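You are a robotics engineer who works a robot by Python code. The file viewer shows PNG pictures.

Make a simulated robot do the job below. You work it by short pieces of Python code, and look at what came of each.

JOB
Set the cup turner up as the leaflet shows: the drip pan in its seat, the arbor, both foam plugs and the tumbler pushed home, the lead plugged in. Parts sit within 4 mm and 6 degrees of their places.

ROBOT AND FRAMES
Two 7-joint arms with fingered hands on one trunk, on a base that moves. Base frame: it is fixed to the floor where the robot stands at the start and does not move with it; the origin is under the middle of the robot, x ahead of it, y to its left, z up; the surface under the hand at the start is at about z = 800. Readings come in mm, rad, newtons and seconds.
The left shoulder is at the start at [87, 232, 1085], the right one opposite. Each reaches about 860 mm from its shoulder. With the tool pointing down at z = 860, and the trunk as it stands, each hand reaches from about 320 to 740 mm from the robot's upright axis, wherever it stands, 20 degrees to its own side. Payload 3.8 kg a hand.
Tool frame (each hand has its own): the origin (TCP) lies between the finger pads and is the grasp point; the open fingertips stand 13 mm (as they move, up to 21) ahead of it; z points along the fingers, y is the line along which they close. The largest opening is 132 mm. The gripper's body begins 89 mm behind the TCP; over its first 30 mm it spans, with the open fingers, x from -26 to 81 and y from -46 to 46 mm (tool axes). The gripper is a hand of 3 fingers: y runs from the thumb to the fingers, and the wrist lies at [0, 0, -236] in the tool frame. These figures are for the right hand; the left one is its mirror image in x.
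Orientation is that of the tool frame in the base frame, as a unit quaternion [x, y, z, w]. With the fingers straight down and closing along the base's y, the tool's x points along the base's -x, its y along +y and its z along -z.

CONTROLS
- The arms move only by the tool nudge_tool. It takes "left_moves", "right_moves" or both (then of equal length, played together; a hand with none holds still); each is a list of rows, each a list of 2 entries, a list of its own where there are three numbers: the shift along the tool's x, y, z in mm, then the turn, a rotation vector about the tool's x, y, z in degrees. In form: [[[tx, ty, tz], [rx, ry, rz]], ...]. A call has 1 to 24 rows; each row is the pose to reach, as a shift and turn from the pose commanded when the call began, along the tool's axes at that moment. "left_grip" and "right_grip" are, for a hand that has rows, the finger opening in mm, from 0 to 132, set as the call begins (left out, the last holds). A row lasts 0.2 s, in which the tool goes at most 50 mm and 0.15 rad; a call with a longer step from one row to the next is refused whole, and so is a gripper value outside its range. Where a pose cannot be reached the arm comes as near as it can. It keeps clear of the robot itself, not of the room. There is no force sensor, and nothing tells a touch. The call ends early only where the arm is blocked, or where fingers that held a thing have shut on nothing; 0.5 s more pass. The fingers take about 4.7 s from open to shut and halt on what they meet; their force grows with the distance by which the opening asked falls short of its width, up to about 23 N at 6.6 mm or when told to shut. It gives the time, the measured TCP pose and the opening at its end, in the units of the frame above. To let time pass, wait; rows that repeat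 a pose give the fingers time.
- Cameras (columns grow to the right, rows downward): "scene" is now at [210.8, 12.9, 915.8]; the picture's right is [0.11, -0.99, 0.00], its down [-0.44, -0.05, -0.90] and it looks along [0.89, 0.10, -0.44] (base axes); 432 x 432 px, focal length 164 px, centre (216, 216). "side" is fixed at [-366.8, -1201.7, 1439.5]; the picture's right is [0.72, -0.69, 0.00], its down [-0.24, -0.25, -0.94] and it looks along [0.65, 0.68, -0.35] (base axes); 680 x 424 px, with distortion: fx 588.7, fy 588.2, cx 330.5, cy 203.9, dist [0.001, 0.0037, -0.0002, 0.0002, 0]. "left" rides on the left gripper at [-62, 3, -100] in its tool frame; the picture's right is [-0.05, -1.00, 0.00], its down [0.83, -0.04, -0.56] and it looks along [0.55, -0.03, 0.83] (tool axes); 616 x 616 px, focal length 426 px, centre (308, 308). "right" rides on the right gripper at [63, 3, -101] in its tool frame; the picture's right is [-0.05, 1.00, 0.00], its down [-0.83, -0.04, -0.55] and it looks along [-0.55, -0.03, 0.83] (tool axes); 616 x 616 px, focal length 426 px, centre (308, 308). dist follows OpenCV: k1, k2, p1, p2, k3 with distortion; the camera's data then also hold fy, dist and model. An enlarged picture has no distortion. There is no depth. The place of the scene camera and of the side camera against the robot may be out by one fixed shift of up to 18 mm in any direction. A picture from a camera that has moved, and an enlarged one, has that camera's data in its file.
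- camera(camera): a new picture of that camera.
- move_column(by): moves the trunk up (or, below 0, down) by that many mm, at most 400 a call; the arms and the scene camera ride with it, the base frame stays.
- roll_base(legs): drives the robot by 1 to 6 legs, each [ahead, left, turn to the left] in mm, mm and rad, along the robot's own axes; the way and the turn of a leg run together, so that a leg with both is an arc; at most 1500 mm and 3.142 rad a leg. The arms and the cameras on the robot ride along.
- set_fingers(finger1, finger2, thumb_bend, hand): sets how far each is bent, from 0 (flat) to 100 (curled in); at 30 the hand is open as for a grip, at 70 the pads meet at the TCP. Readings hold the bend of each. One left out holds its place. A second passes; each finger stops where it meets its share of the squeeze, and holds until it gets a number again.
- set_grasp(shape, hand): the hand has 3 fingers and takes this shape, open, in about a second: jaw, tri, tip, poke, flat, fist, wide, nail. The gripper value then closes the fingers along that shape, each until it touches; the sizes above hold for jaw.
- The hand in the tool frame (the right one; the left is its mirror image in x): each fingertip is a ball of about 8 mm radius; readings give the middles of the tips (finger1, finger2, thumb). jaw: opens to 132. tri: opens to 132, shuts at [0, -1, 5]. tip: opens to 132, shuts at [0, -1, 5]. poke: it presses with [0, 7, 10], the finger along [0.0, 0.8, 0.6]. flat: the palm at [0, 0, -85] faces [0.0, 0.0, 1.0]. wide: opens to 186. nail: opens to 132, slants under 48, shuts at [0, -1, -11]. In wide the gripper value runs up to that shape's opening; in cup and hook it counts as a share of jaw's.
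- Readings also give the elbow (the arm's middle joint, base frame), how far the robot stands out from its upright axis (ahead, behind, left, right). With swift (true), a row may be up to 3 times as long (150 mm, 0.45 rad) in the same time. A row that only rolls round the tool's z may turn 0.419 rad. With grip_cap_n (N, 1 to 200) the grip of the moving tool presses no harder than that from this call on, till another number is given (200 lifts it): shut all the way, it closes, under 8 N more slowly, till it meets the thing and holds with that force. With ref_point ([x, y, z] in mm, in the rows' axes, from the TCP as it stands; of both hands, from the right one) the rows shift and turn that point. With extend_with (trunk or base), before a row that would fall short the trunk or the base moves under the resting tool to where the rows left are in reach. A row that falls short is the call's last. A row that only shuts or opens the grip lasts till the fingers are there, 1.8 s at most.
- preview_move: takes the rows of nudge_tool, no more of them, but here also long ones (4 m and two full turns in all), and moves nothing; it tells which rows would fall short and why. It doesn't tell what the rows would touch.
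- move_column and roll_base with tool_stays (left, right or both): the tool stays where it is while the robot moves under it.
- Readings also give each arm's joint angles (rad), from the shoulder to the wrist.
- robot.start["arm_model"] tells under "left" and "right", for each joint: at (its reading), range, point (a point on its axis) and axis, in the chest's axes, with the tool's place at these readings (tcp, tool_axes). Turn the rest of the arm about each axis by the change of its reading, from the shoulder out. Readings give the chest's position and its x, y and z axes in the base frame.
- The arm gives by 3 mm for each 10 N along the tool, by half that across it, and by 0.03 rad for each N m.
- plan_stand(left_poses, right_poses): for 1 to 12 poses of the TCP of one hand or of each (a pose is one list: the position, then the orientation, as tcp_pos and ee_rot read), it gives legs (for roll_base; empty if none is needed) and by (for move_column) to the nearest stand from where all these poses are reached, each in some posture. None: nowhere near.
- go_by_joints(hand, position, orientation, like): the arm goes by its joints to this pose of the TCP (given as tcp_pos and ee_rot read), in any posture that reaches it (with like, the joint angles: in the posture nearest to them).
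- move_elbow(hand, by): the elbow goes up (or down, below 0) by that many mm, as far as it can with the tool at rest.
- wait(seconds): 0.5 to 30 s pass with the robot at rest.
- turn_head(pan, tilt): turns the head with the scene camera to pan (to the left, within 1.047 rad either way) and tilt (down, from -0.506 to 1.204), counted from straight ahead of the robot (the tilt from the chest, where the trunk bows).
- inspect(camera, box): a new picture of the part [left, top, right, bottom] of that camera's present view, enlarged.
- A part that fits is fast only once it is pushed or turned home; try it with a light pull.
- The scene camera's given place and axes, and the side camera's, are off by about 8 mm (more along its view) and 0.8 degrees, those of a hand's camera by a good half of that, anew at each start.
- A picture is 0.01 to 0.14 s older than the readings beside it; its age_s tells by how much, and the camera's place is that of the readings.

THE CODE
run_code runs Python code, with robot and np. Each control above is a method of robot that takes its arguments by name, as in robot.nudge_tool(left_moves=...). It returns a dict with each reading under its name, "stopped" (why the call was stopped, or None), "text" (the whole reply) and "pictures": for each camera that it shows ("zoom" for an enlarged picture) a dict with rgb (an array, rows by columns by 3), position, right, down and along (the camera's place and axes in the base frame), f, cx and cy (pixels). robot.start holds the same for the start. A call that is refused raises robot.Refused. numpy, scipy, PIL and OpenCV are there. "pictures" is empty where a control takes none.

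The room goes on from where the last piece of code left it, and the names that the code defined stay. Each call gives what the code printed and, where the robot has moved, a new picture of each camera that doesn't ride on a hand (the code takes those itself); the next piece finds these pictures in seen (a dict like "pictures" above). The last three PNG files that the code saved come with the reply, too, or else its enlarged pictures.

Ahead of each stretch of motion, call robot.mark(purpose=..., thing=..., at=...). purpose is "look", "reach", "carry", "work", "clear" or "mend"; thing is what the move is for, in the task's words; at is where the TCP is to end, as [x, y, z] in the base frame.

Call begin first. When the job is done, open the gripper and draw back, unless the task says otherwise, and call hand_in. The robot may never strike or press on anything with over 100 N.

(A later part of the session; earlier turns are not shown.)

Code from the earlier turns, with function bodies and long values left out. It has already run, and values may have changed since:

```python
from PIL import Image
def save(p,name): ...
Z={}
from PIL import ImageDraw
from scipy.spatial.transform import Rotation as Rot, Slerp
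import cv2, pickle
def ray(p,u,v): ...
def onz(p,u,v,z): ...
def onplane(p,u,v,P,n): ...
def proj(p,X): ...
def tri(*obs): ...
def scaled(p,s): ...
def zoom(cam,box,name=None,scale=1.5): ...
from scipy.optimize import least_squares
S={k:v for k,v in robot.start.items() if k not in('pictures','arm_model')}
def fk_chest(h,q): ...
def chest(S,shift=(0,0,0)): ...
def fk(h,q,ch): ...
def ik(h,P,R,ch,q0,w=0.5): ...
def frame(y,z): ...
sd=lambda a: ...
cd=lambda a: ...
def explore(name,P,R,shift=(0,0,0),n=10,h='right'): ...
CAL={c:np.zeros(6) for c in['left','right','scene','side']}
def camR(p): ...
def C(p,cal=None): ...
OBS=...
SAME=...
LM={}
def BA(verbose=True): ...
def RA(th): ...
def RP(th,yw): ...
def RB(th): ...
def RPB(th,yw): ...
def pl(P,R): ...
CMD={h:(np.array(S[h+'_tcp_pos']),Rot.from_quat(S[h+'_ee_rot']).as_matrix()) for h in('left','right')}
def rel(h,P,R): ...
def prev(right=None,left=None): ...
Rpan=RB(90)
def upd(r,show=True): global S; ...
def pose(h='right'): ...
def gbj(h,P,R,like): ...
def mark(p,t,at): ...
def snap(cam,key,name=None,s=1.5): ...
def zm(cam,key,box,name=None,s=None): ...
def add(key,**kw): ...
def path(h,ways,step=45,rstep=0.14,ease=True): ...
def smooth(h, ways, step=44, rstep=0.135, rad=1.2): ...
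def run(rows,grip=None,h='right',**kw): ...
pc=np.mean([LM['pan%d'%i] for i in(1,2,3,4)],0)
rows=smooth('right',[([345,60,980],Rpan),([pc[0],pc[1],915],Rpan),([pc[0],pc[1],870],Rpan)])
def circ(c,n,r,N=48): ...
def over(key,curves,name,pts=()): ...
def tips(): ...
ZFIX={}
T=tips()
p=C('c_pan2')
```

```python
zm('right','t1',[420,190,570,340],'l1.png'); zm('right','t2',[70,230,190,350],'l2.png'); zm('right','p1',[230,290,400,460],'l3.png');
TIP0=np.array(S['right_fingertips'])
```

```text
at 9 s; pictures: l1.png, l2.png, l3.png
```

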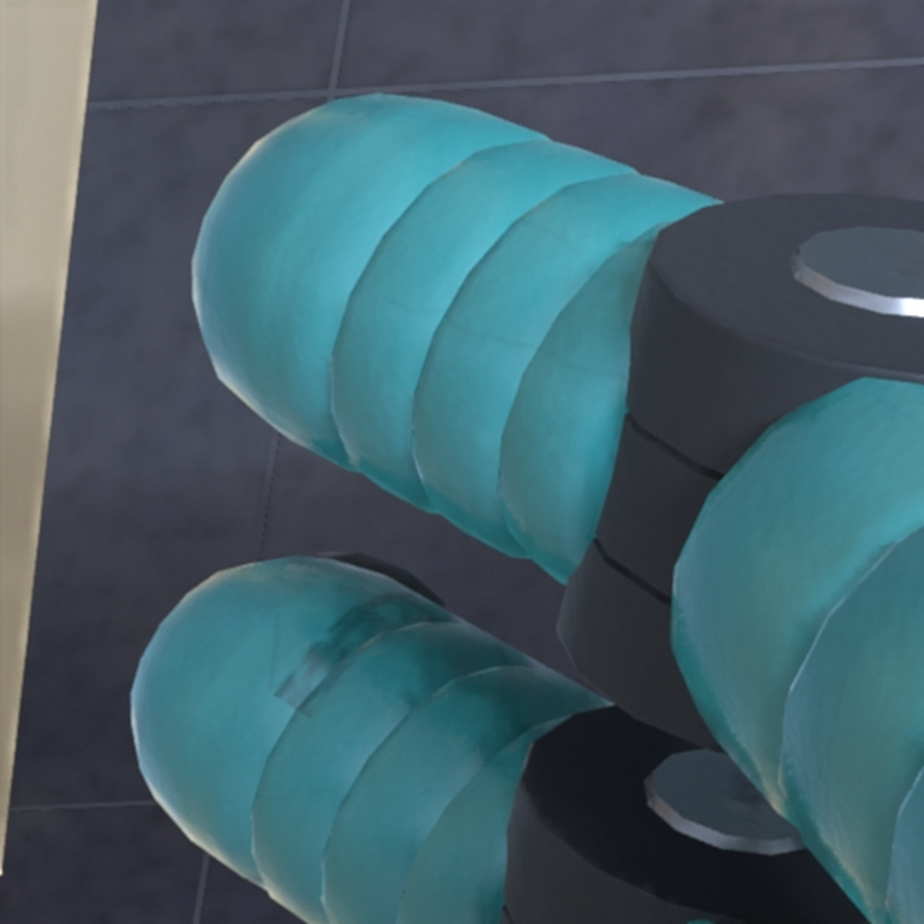

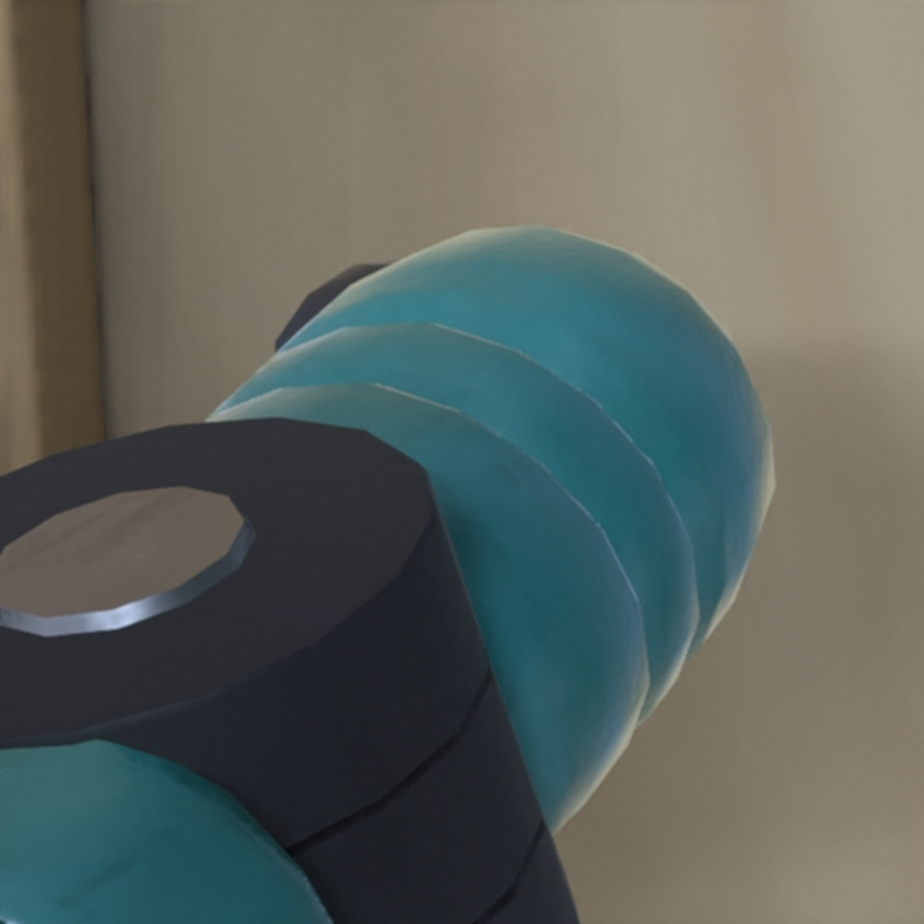

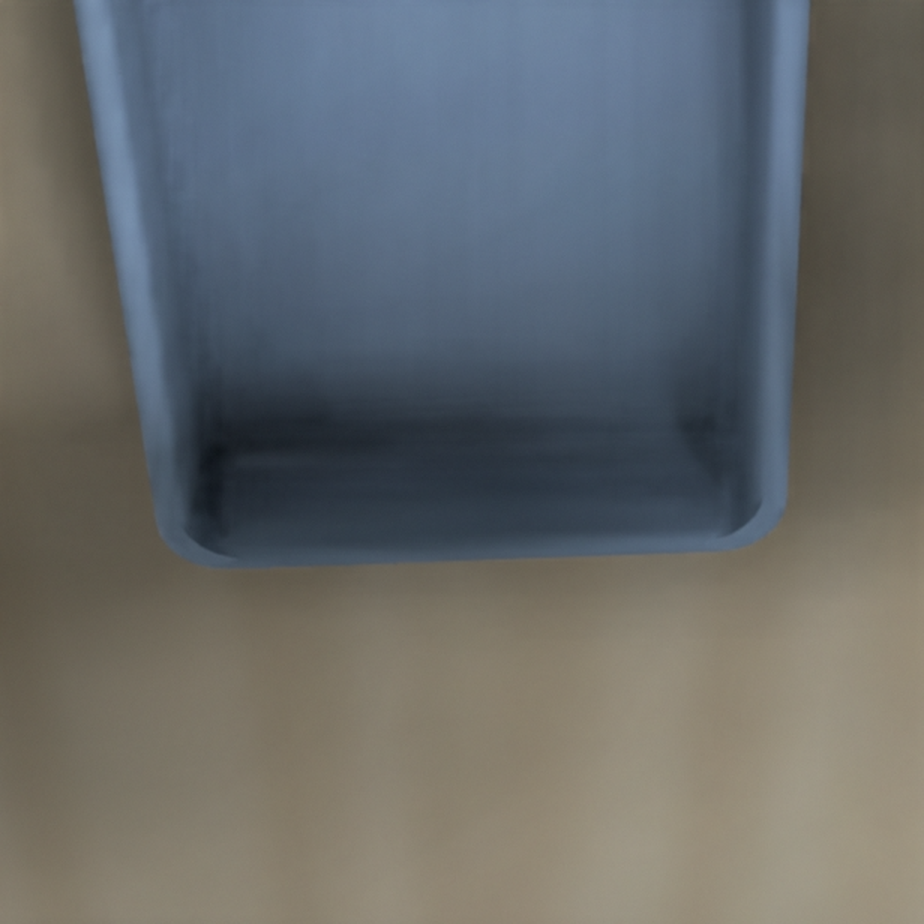

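```python
T=tips()
FIX=[('t1',385,278,T[0]),('t1',300,716,T[1]),('t2',535,455,T[2]),('c_pan2',510,277,T[2]),('c_pan2',230,428,T[0])]
OBS['pan3']=[o for o in OBS['pan3'] if o[0]!='r_pan']+[('p1',164,571)]
OBS['pan4']=[o for o in OBS['pan4'] if o[0]!='r_pan']+[('p1',786,547)]
OBS['b1']=[o for o in OBS['b1'] if o[0]!='r_plug']; OBS['b1b'].append(('r_plug',812,541))
del OBS['leafc']; SAME=[s for s in SAME if 'leafc' not in s]
STOP={}
def sid(p): return (p['cam'],)+tuple(np.round(p['position'],1))
def C(p,cal=None,stop=None):
    if isinstance(p,str): p=Z[p]
    cal=cal or CAL; stop=STOP if stop is None else stop
    c=cal[p['cam']]; R=camR(p); q=dict(p)
    pos=np.array(p['position'])+R@c[:3]+(cal['sshift'] if p['cam']=='scene' else 0)
    R2=R@cv2.Rodrigues(np.radians(c[3:]))[0]
    s=stop.get(sid(p))
    if s is not None:
        pos=pos+s[:3]; R2=cv2.Rodrigues(np.radians(s[3:]))[0]@R2
    q['position']=pos; q['right'],q['down'],q['along']=R2.T; q['_R']=R2
    return q
def BA(verbose=True,sp=0.5,sr=0.1):
    names=list(OBS); cams=['left','right','scene','side']
    ob=[(n,k,u,v) for n in names for k,u,v in OBS[n]]
    sids=[];rep={}
    for n,k,u,v in ob:
        s=sid(Z[k])
        if s not in rep: sids.append(s); rep[s]=Z[k]
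    si=np.array([sids.index(sid(Z[k])) for n,k,u,v in ob]); li=np.array([names.index(n) for n,k,u,v in ob])
    xy=np.array([[(u-Z[k]['cx'])/Z[k]['f'],(v-Z[k]['cy'])/Z[k].get('fy',Z[k]['f'])] for n,k,u,v in ob])
    ns=len(sids)
    x0=np.r_[np.concatenate([CAL[c] for c in cams]),CAL['sshift'],np.concatenate([STOP.get(s,np.zeros(6)) for s in sids]),np.concatenate([LM[n] if n in LM else tri(*[(C(k),u,v) for k,u,v in OBS[n]])[0] for n in names])]
    def un(x):
        cal={c:x[6*i:6*i+6] for i,c in enumerate(cams)}; cal['sshift']=x[24:27]
        return cal,{s:x[27+6*i:33+6*i] for i,s in enumerate(sids)},x[27+6*ns:].reshape(-1,3)
    def f(x,show=False):
        cal,st,L=un(x); cs=[C(rep[s],cal,st) for s in sids]
        Ps=np.array([c['position'] for c in cs]); Rs=np.array([c['_R'] for c in cs])
        X=np.einsum('ni,nij->nj',L[li]-Ps[si],Rs[si]); e=X[:,:2]-xy*X[:,2:]
        r=list((e/(0.2+X[:,2:]*0.0004)).ravel())
        for k,u,v,Xw in FIX:
            p=C(k,cal,{}); d=(Xw-p['position'])@p['along']; ee=(proj(p,Xw)-[u,v])*d/p['f']; r+=list(ee/(0.4 if p['cam']=='right' else 0.8))
            if show: print(k,ee)
        if show:
            for i,n in enumerate(names): print(n,L[i].round(1),' '.join('%s:%.1f'%(o[1],np.linalg.norm(ee)) for o,ee in zip(ob,e) if o[0]==n))
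        for n,z in ZFIX.items(): r.append((L[names.index(n)][2]-z)/1.0)
        for a,b in SAME: r.append((L[names.index(a)][2]-L[names.index(b)][2])/0.2)
        for c in ['left','right']: r+=list(cal[c]/[3,3,5,.3,.3,.3])
        r+=list(cal['scene']/[5,5,8,.5,.5,.5])+list(cal['side']/[10,10,12,.5,.5,.5])+list(cal['sshift']/8)
        r+=list((x[27:27+6*ns].reshape(-1,6)/([sp]*3+[sr]*3)).ravel())
        return np.array(r)
    s=least_squares(f,x0,loss='soft_l1',f_scale=2); cal,st,L=un(s.x); CAL.update(cal); STOP.update(st); LM.update(dict(zip(names,L)))
    if verbose:
        f(s.x,True)
        for k,v in st.items(): print(k[0],np.array(k[1:]),v)
    print(CAL,s.cost)
BA()
```

```text
t1 [ 0.27 -0.22]
t1 [-0.48  1.17]
t2 [-0.18 -0.1 ]
c_pan2 [0.49 0.48]
c_pan2 [0.42 0.04]
jack [ 501.5 -162.2  855.5] r_mot:0.2 c_mot:0.2 m1:0.1
screw1 [ 500.8 -221.3  813.8] r_mot:0.0 c_mot:0.1 m1:0.0
screw2 [ 507.4 -460.   813.8] r_base:0.1 s_seat:0.2
screw3 [ 597.7 -457.6  813.8] r_base:0.0 s_seat:0.1
ps1 [617.1 -64.7 805.4] r_mot:0.1 c_tum:0.2 m2:0.2
ytop [ 746.5 -141.6  829.6] r_mot:0.1 c_tum:0.1 s_mot:0.5
ttop [740.5   2.7 957. ] r_tum:0.0 s2:0.1
coup [ 545.7 -225.9  885.9] r_mot:0.1 s_mot:0.3
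atip [438.9  74.9 835.2] arb:0.2 s_arb:0.5 m3:0.2
b1 [411.5  67.  809.3] arb:0.2 s_arb:0.4 m3:0.1 r_pan:0.2
b1b [411.8  67.5 801.1] arb:0.3 s_arb:0.3 m3:0.3 r_pan:0.2 r_plug:1.3
b2 [459.7  54.1 809.3] arb:0.1 s_arb:0.1 m3:0.1
b3 [467.2 270.4 809.3] arb:0.4 s_arb:0.5 l_arb:0.0 r_pan:0.4
pan1 [306.9  36.4 817.6] l_pan:0.2 c_pan:0.3 s_arb:0.1 r_plug:1.4 m3:0.4
pan2 [364.   38.6 817.6] l_pan:0.1 c_pan:0.1 s_arb:1.4 r_plug:0.2 m3:0.3
pan3 [358.9 220.6 817.6] l_pan:0.4 c_pan:0.2 m3:0.4 p1:0.5
pan4 [302.4 218.8 817.5] l_pan:0.4 c_pan:0.5 m3:0.1 p1:0.5
leafd [ 646.3 -228.7  804.9] r_mot:0.1 s_mot:0.3
txt1 [ 501.1 -144.7  895.1] r_mot:0.2 c_mot:0.2 s_mot:0.5 m1:0.5
ltip [ 441.5 -177.2  806.5] m1:0.1 r_base:0.3 c_mot:0.2
right [ 251.9 -196.7 1220.7] [ 0.27  0.49 -0.28  0.05  0.05  0.02]
scene [210.8  12.9 915.8] [-0.25  0.3   0.31  0.04 -0.01  0.04]
right [ 407.6 -222.1 1139.1] [-0.2  -0.45  0.5   0.14  0.07 -0.19]
side [ -366.8 -1201.7  1439.5] [-0.02 -0.02 -0.01 -0.01  0.01  0.01]
right [329.4  66.6 970. ] [ 0.15 -0.22 -0.63 -0.1  -0.11  0.25]
left [ 386.8  454.4 1156.4] [ 0.   -0.09  0.05 -0.03 -0.   -0.01]
left [ 354.    91.9 1269.4] [ 0.05  0.02  0.01  0.01 -0.02  0.  ]
{'left': array([  0.33,   2.3 , -11.21,  -0.04,   0.06,   0.02]), 'right': array([-1.31,  0.97, -1.34, -0.24, -0.13,  0.09]), 'scene': array([ 3.01,  2.75, -5.55, -0.33,  0.26,  0.35]), 'side': array([  1.62,   6.69, -18.16,  -0.31,  -0.25,  -0.17]), 'sshift': array([-7.55, -9.5 , -3.91])} 48.55043963611378
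at 9 s; pictures: none, as the robot has not moved
```

```python
Pg=np.array([331.8,127.5,818.8])
run(smooth('right',[(Pg,Rpan)],step=20,rad=0.6),grip=70)
def grip(w,n=1,**kw): return run([CMD['right']]*n,grip=w,**kw)
grip(0,grip_cap_n=14)
snap('right','r_pang','l1.png'); zm('scene','c_pan3',[0,130,210,340],'l2.png');
```

```text
t 10.3 stopped None R [332.0, 127.2, 818.5] w 68.7 q [2.189, 0.325, -1.491, 1.785, -1.487, 1.368, 1.89] elb [403.2, -155.3, 1113.8] chest [42.8, 0.2, 1069.1] base [3.5, -5.1, 0.005]
  err [ 0.2 -0.3 -0.3] [-0.24  0.08 -0.25] tips [[12.0, 42.0, 5.3], [-12.5, 41.8, 5.4], [-0.2, -43.7, 4.7]]
t 11.7 stopped None R [332.3, 127.5, 818.9] w 51.9 q [2.189, 0.325, -1.491, 1.784, -1.487, 1.368, 1.89] elb [403.2, -155.3, 1113.8] chest [42.8, 0.2, 1069.1] base [3.5, -5.1, 0.005]
  err [0.5 0.  0.1] [-0.16 -0.   -0.25] tips [[10.9, 33.5, 6.1], [-11.8, 33.9, 4.9], [-0.5, -34.9, 3.9]]
at 12 s; pictures: scene, side, l1.png, l2.png
```

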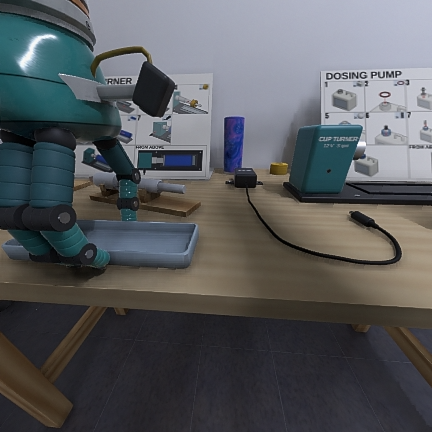

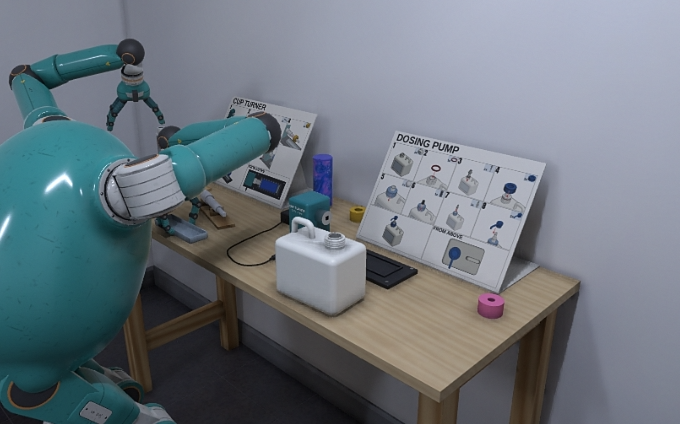

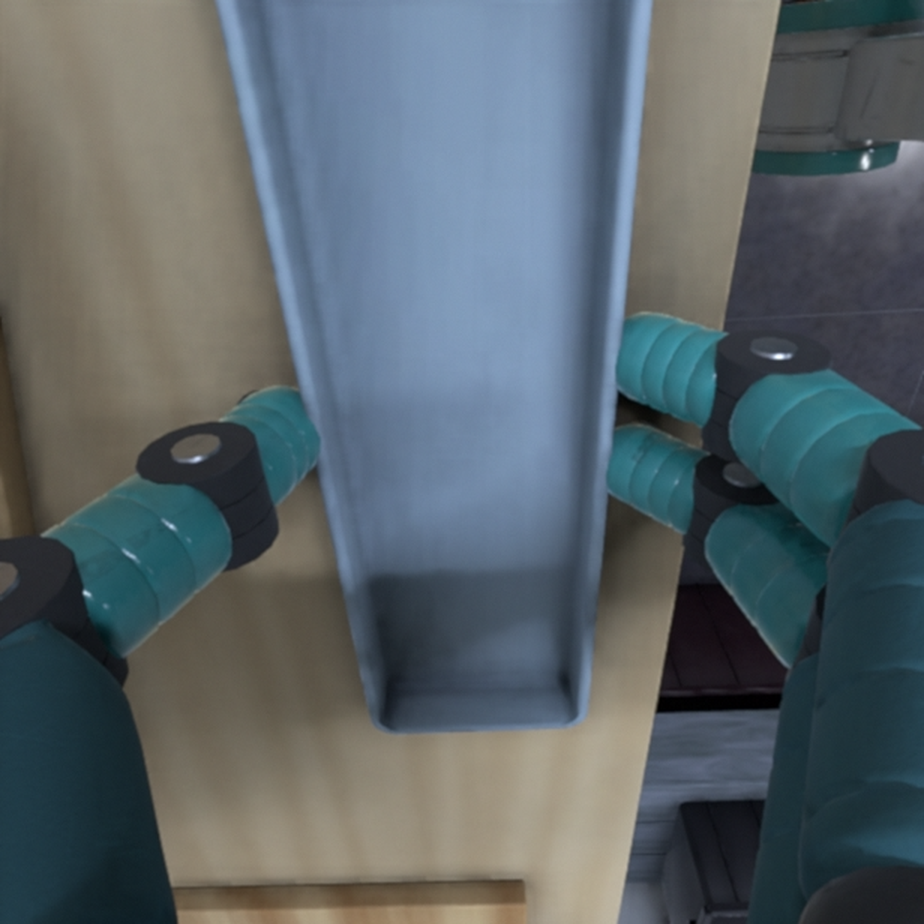

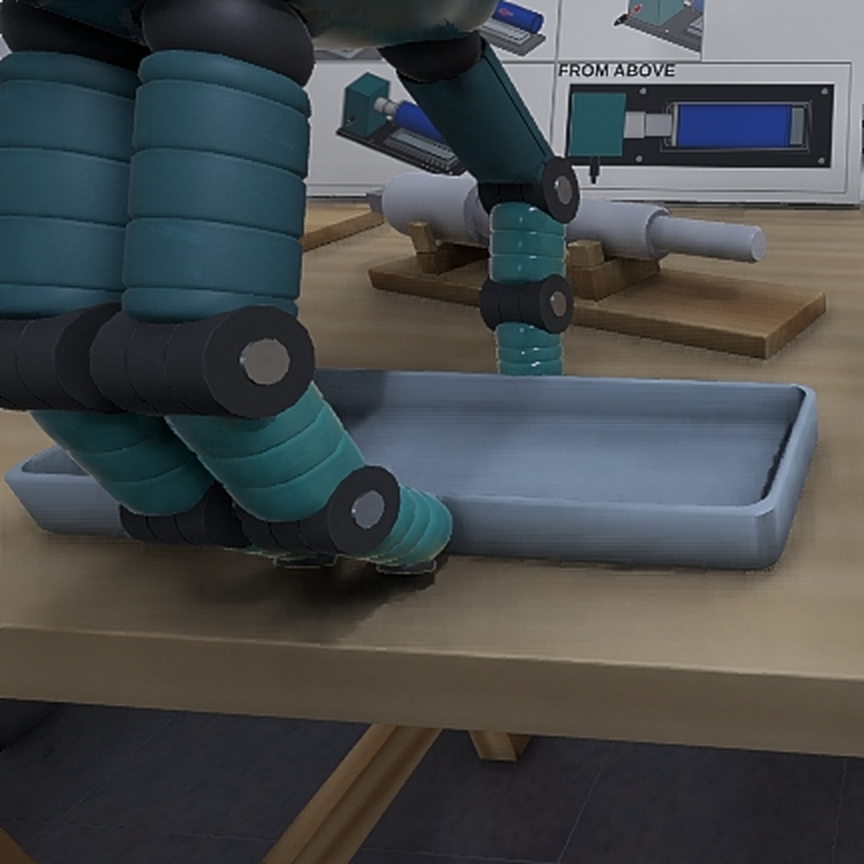

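```python
Pp,Rp=pose(); panT=(np.array([LM['pan%d'%i] for i in(1,2,3,4)])-Pp)@Rp; print(panT)
add('r_base',seatA=(107,385),seatD=(154,505),seatB=(557,355),seatC=(577,477)); add('s_seat',seatA=(459,379),seatD=(632,293)); add('c_mot',seatB=(672,597),seatC=(512,527))
BA(False)
seat=np.array([LM['seat'+c] for c in 'ABCD']); print(seat,seat.mean(0))
sc=seat.mean(0)
rows=smooth('right',[([333,125,895],Rpan),([535,-50,975],Rpan),([sc[0],sc[1],975],Rpan),([sc[0],sc[1],885],Rpan)],rad=1.0); print(len(rows))
prev(rows)
mark('carry','drip pan',[sc[0],sc[1],831])
run(rows)
snap('right','r_seat','l1.png'); zm('scene','c_seat',[312,100,432,220],'l2.png'); zm('side','s_seat2',[310,200,440,290],'l3.png');
```

```text
[[ 90.45  27.41   1.54]
 [ 89.64 -29.71   1.54]
 [-92.52 -28.7    1.06]
 [-91.96  27.83   1.12]]
{'left': array([  0.33,   2.28, -11.29,  -0.04,   0.06,   0.02]), 'right': array([-1.3 ,  0.98, -1.31, -0.24, -0.13,  0.08]), 'scene': array([ 2.97,  2.77, -5.61, -0.3 ,  0.31,  0.35]), 'side': array([  1.17,   6.97, -17.7 ,  -0.3 ,  -0.23,  -0.2 ]), 'sshift': array([-7.65, -9.4 , -3.94])} 52.12726561058759
[[ 518.81 -442.8   816.09]
 [ 514.88 -249.45  814.97]
 [ 579.37 -246.96  816.13]
 [ 585.33 -442.01  816.36]] [ 549.6  -345.3   815.89]
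19
every row is in reach
right fingertips at the last pose, as now bent (base frame): [[516.0, -358.0, 880.0], [515.0, -334.0, 880.0], [585.0, -344.0, 881.0]]
t 16.0 stopped None R [550.3, -346.1, 884.8] w 51.5 q [1.923, 1.443, -1.382, 1.595, -1.391, 1.517, 0.562] elb [285.7, -484.2, 1133.7] chest [42.7, 0.1, 1069.7] base [3.5, -5.1, 0.005]
  err [ 0.7 -0.8 -0.2] [-0.16 -0.   -0.25] tips [[10.9, 33.5, 6.1], [-11.8, 33.9, 4.9], [-0.5, -34.9, 3.9]]
at 16 s; pictures: scene, side, l1.png, l2.png, l3.png
```

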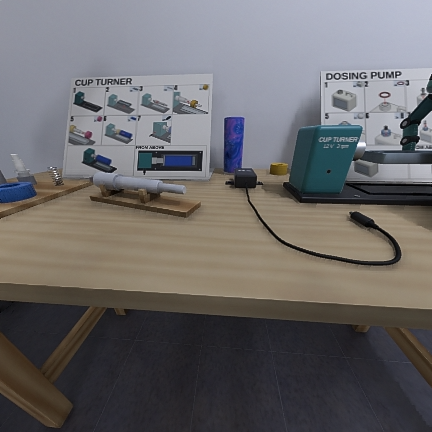

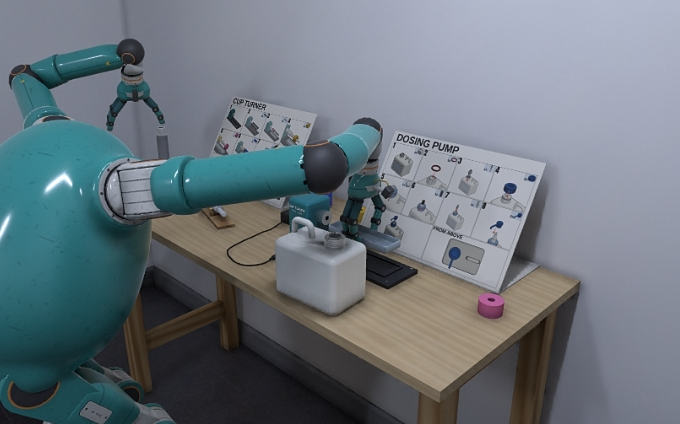

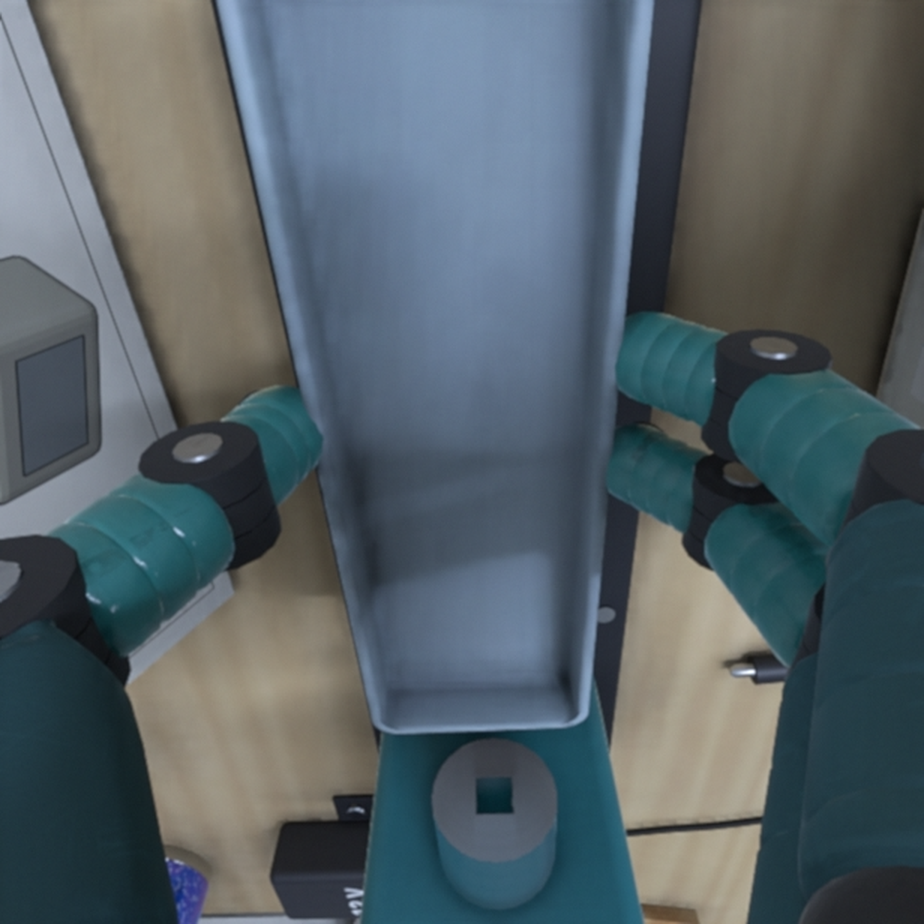

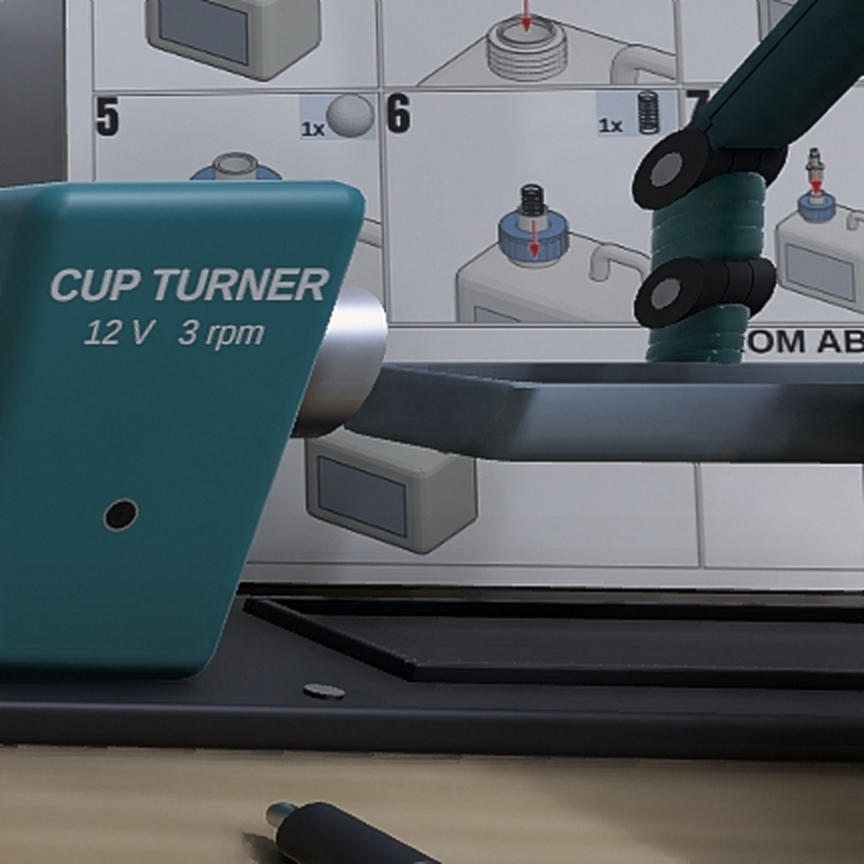

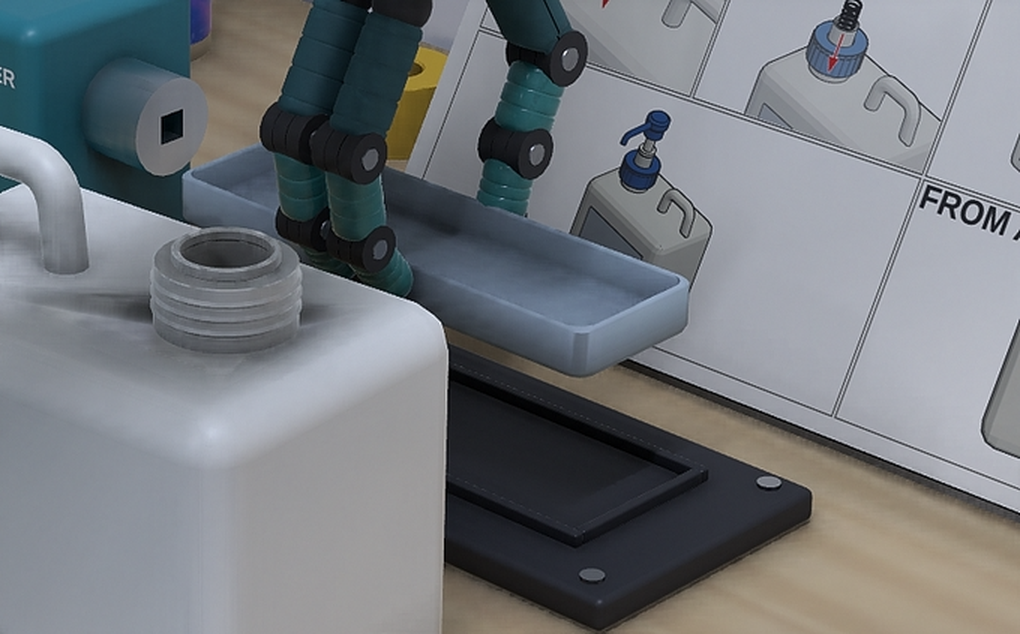

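```python
zm('right','k1',[240,460,400,616],'l1.png'); zm('right','k2',[370,370,530,530],'l2.png')
mark('look','cup turner',CMD['right'][0])
upd(robot.turn_head(pan=-0.55,tilt=0.2))
zm('scene','c_seat2',[165,130,305,270],'l3.png');
```

```text
t 17.4 stopped None R [550.3, -345.9, 884.4] w 51.5 q [1.923, 1.443, -1.382, 1.597, -1.391, 1.515, 0.564] elb [286.5, -485.9, 1130.0] chest [42.7, 0.2, 1069.7] base [3.5, -5.1, 0.005]
at 17 s; pictures: scene, side, l1.png, l2.png, l3.png
```

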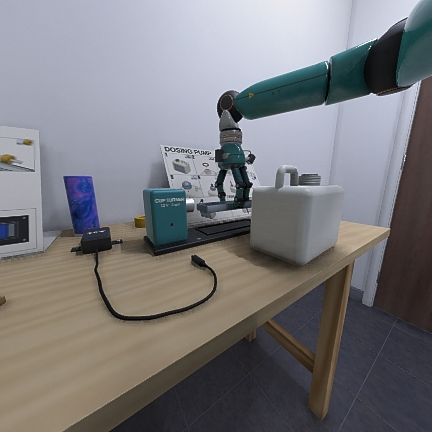

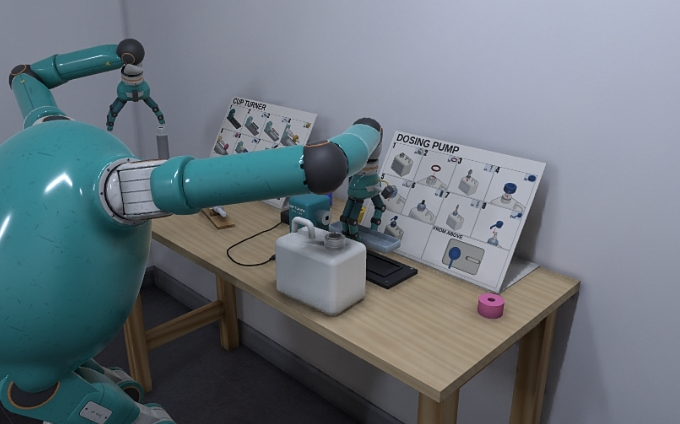

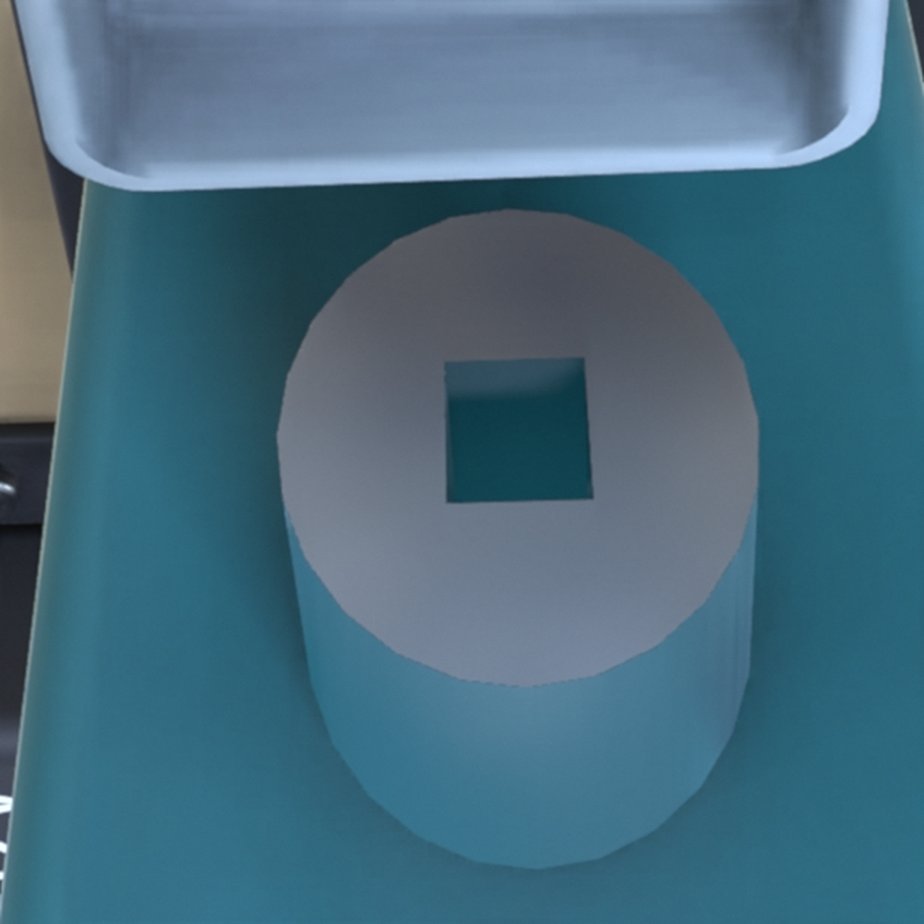

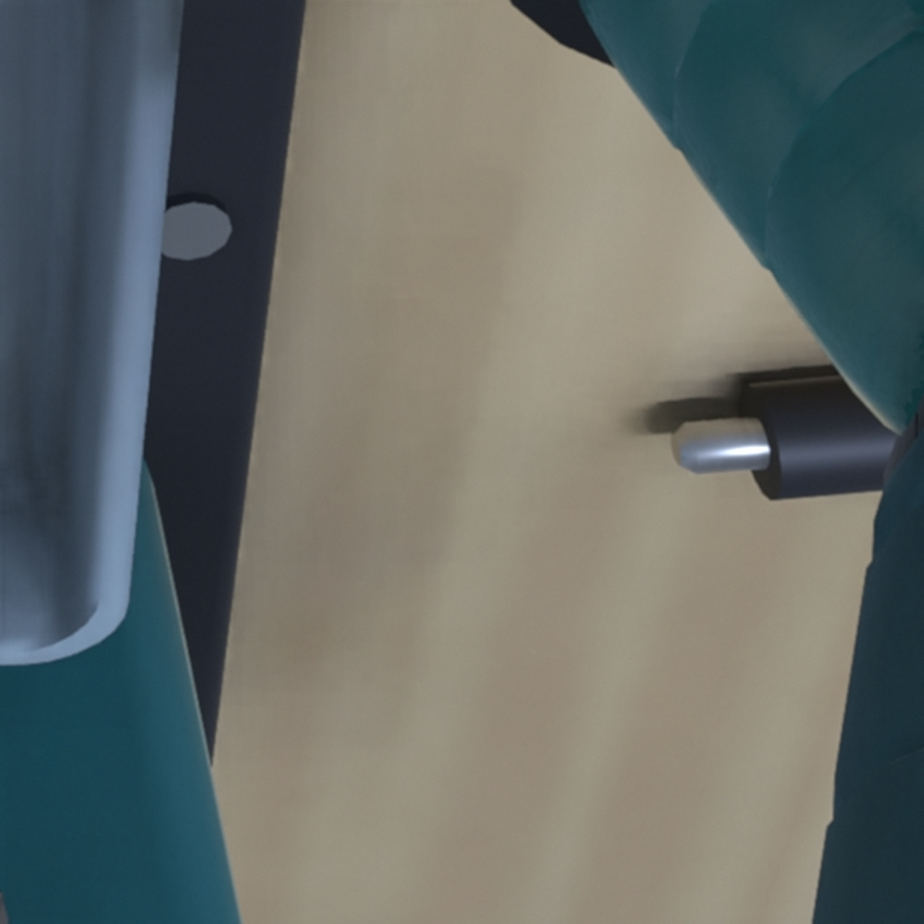

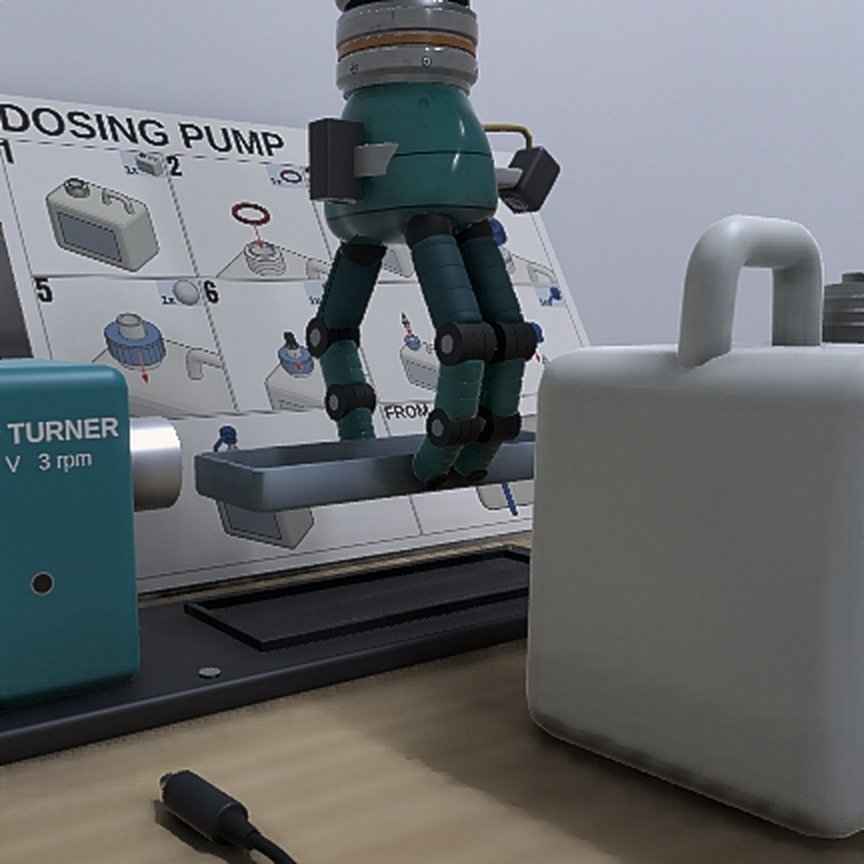

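```python
add('k1',sq1=(444.5,362),sq2=(584.5,358),sq3=(593.5,499),sq4=(446.5,502.5),coup=(517.3,429))
add('s_mot',sq1=(496.5,451),sq2=(469,463.5),sq3=(469,429),sq4=(497,417))
add('k2',screw1=(194.5,231),ltip=(676,446))
add('r_seat',ps1=(357,814),leafd=(234,592))
add('c_seat',jack=(120,514.5),screw1=(324,690),seatB=(408,668),seatC=(246,600))
add('c_seat2',jack=(42,583),screw1=(210,671),seatB=(258,643),seatC=(185,603),seatD=(507,546),ltip=(163,779))
BA()
seat=np.array([LM['seat'+c] for c in 'ABCD']); print(seat,seat.mean(0))
P,R=Z['s_seat2']['tcp']; pw=panT@R.T+P; print(pw,pw.mean(0))
over('s_seat2',[pw[[0,1,2,3,0]],seat[[0,1,2,3,0]]],'l1.png');over('c_seat2',[pw[[0,1,2,3,0]],seat[[0,1,2,3,0]]],'l2.png');over('r_seat',[pw[[0,1,2,3,0]],seat[[0,1,2,3,0]]],'l3.png')
```

```text
t1 [ 0.25 -0.24]
t1 [-0.48  1.2 ]
t2 [-0.29 -0.07]
c_pan2 [0.63 0.54]
c_pan2 [0.6  0.11]
jack [ 501.2 -162.2  855.6] r_mot:0.0 c_mot:0.3 m1:0.0 c_seat:0.1 c_seat2:0.3
screw1 [ 500.4 -221.2  814. ] r_mot:0.2 c_mot:0.1 m1:0.1 k2:0.1 c_seat:0.1 c_seat2:0.2
screw2 [ 507.1 -459.5  814. ] r_base:0.0 s_seat:0.1
screw3 [ 597.2 -457.   814. ] r_base:0.1 s_seat:0.2
ps1 [616.3 -64.9 806.1] r_mot:0.1 c_tum:0.5 m2:0.0 r_seat:0.4
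ytop [ 745.3 -141.7  830.1] r_mot:0.1 c_tum:0.2 s_mot:0.4
ttop [739.7   2.4 957.1] r_tum:0.0 s2:0.0
coup [ 545.7 -225.6  885.9] r_mot:0.1 s_mot:0.6 k1:0.1
atip [438.8  74.9 835.4] arb:0.2 s_arb:0.5 m3:0.2
b1 [411.4  66.9 809.5] arb:0.2 s_arb:0.4 m3:0.1 r_pan:0.2
b1b [411.7  67.5 801.3] arb:0.3 s_arb:0.2 m3:0.3 r_pan:0.2 r_plug:1.3
b2 [459.5  54.  809.5] arb:0.1 s_arb:0.1 m3:0.2
b3 [467.  270.  809.4] arb:0.4 s_arb:0.4 l_arb:0.1 r_pan:0.5
pan1 [306.9  36.5 817.8] l_pan:0.1 c_pan:0.3 s_arb:0.3 r_plug:1.4 m3:0.4
pan2 [363.9  38.5 817.8] l_pan:0.1 c_pan:0.1 s_arb:1.3 r_plug:0.2 m3:0.3
pan3 [358.9 220.5 817.7] l_pan:0.4 c_pan:0.2 m3:0.4 p1:0.5
pan4 [302.4 218.7 817.7] l_pan:0.4 c_pan:0.5 m3:0.0 p1:0.5
leafd [ 645.2 -228.6  805.3] r_mot:0.4 s_mot:0.1 r_seat:0.2
txt1 [ 500.7 -144.7  895.4] r_mot:0.1 c_mot:0.3 s_mot:0.5 m1:0.5
ltip [ 441.3 -177.2  806.7] m1:0.2 r_base:0.4 c_mot:0.4 k2:0.2 c_seat2:0.3
seatA [ 518.4 -442.5  816.2] r_base:0.1 s_seat:0.3
seatD [ 584.6 -441.6  816.8] r_base:0.1 s_seat:0.3 c_seat2:0.2
seatB [ 514.3 -249.   815.6] r_base:0.9 c_mot:0.4 c_seat:0.3 c_seat2:0.2
seatC [ 579.  -247.   816.2] r_base:0.2 c_mot:0.3 c_seat:0.2 c_seat2:0.6
sq1 [ 551.1 -224.7  880.2] k1:0.1 s_mot:0.6
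sq2 [ 540.4 -225.1  880.2] k1:0.0 s_mot:0.1
sq3 [ 540.4 -224.9  890.8] k1:0.0 s_mot:0.4
sq4 [ 551.2 -224.6  890.8] k1:0.0 s_mot:0.0
right [ 251.9 -196.7 1220.7] [ 0.45  0.56 -0.22  0.04  0.    0.04]
scene [210.8  12.9 915.8] [-0.36  0.38  0.32  0.01 -0.05 -0.02]
right [ 407.6 -222.1 1139.1] [-0.29 -0.45  0.51  0.23  0.09 -0.21]
scene [210.9  12.8 916. ] [ 0.06  0.01  0.09  0.   -0.04  0.  ]
scene [197.3 -63.4 946.2] [-0.02  0.03 -0.02  0.06  0.04  0.08]
right [ 547.8 -407.7  984.6] [-0.   -0.12 -0.25 -0.15  0.02  0.01]
side [ -366.8 -1201.7  1439.5] [-0.02 -0.02 -0.01 -0.01  0.01  0.01]
right [329.4  66.6 970. ] [ 0.11 -0.23 -0.44 -0.07 -0.11  0.22]
left [ 386.8  454.4 1156.4] [-0.   -0.15  0.08 -0.05 -0.   -0.01]
left [ 354.    91.9 1269.4] [ 0.09  0.04 -0.03  0.01 -0.04 -0.  ]
{'left': array([  0.17,   2.28, -11.24,  -0.07,   0.07,   0.05]), 'right': array([-1.26,  1.19, -1.19, -0.13, -0.12,  0.1 ]), 'scene': array([ 4.78,  2.77, -9.25, -0.34,  0.26,  0.37]), 'side': array([  1.66,   6.94, -15.69,  -0.31,  -0.27,  -0.16]), 'sshift': array([-4.46, -7.24, -5.42])} 62.25829432294091
[[ 518.4  -442.46  816.2 ]
 [ 514.29 -249.05  815.55]
 [ 579.02 -246.97  816.22]
 [ 584.6  -441.59  816.77]] [ 549.08 -345.02  816.19]
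[[ 524.94 -437.15  883.52]
 [ 582.04 -435.05  883.51]
 [ 576.9  -252.96  883.47]
 [ 520.39 -254.79  883.42]] [ 551.07 -344.99  883.48]
at 17 s; pictures: l1.png, l2.png, l3.png
```

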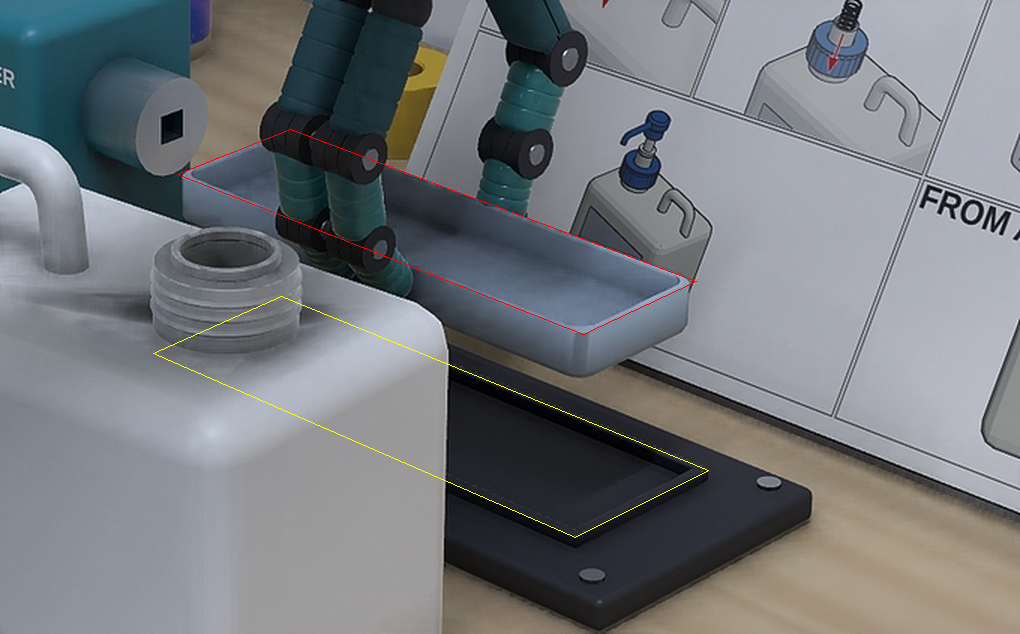

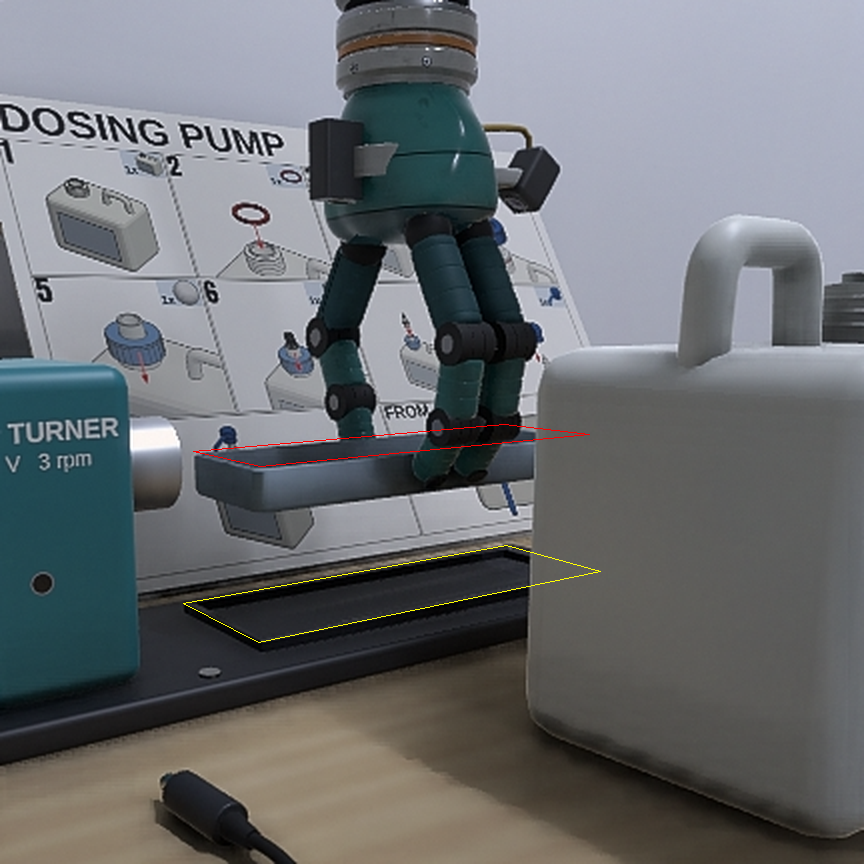

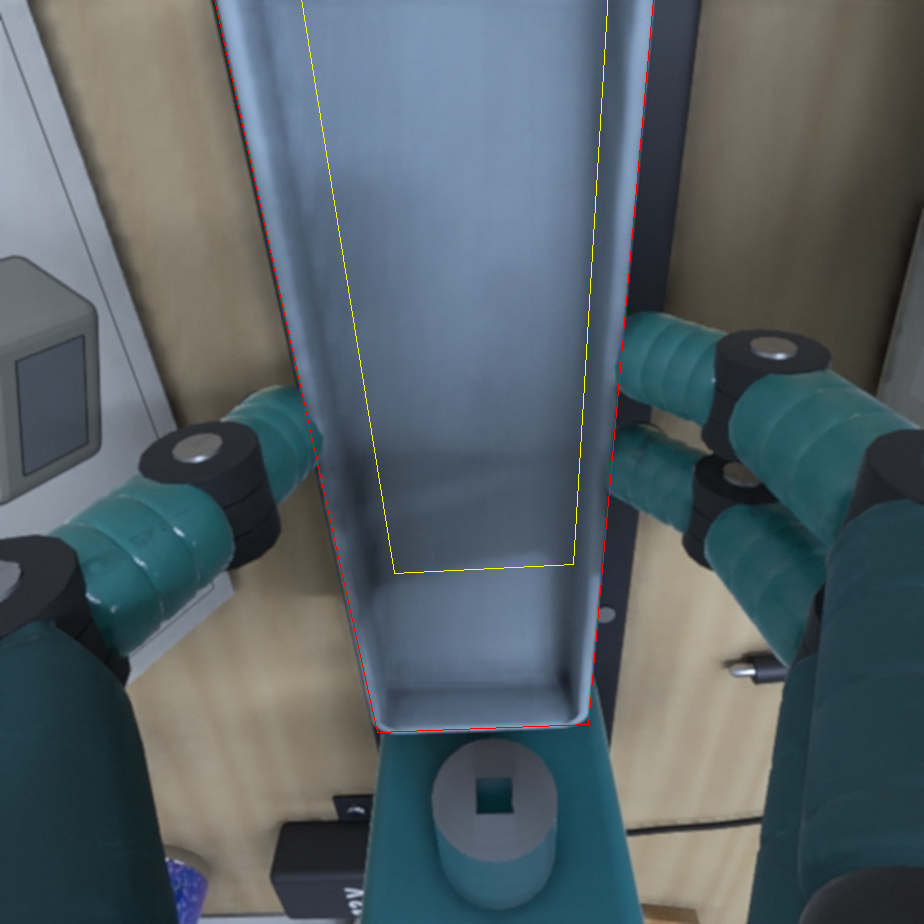

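```python
Pc=CMD['right'][0].copy(); print(Pc)
Pt=np.array([548.2,-345.7,830.6])
run(smooth('right',[([Pt[0],Pt[1],848],Rpan),(Pt,Rpan)],step=12,rad=0.8))
snap('right','r_seat3','l1.png'); zm('scene','c_seat3',[185,195,260,270],'l2.png'); zm('side','s_seat3',[350,235,430,285],'l3.png');
```

```text
[ 549.6 -345.3  885. ]
t 19.1 stopped None R [549.3, -345.0, 833.6] w 51.7 q [1.831, 1.426, -1.4, 1.613, -1.44, 1.407, 0.574] elb [291.2, -485.7, 1114.5] chest [42.1, -0.4, 1069.0] base [3.5, -5.1, 0.005]
  err [1.1 0.7 3. ] [-0.16 -0.49 -0.09] tips [[12.5, 34.7, 5.3], [-11.8, 33.9, 4.9], [-0.4, -33.7, 4.3]]
at 19 s; pictures: scene, side, l1.png, l2.png, l3.png
```

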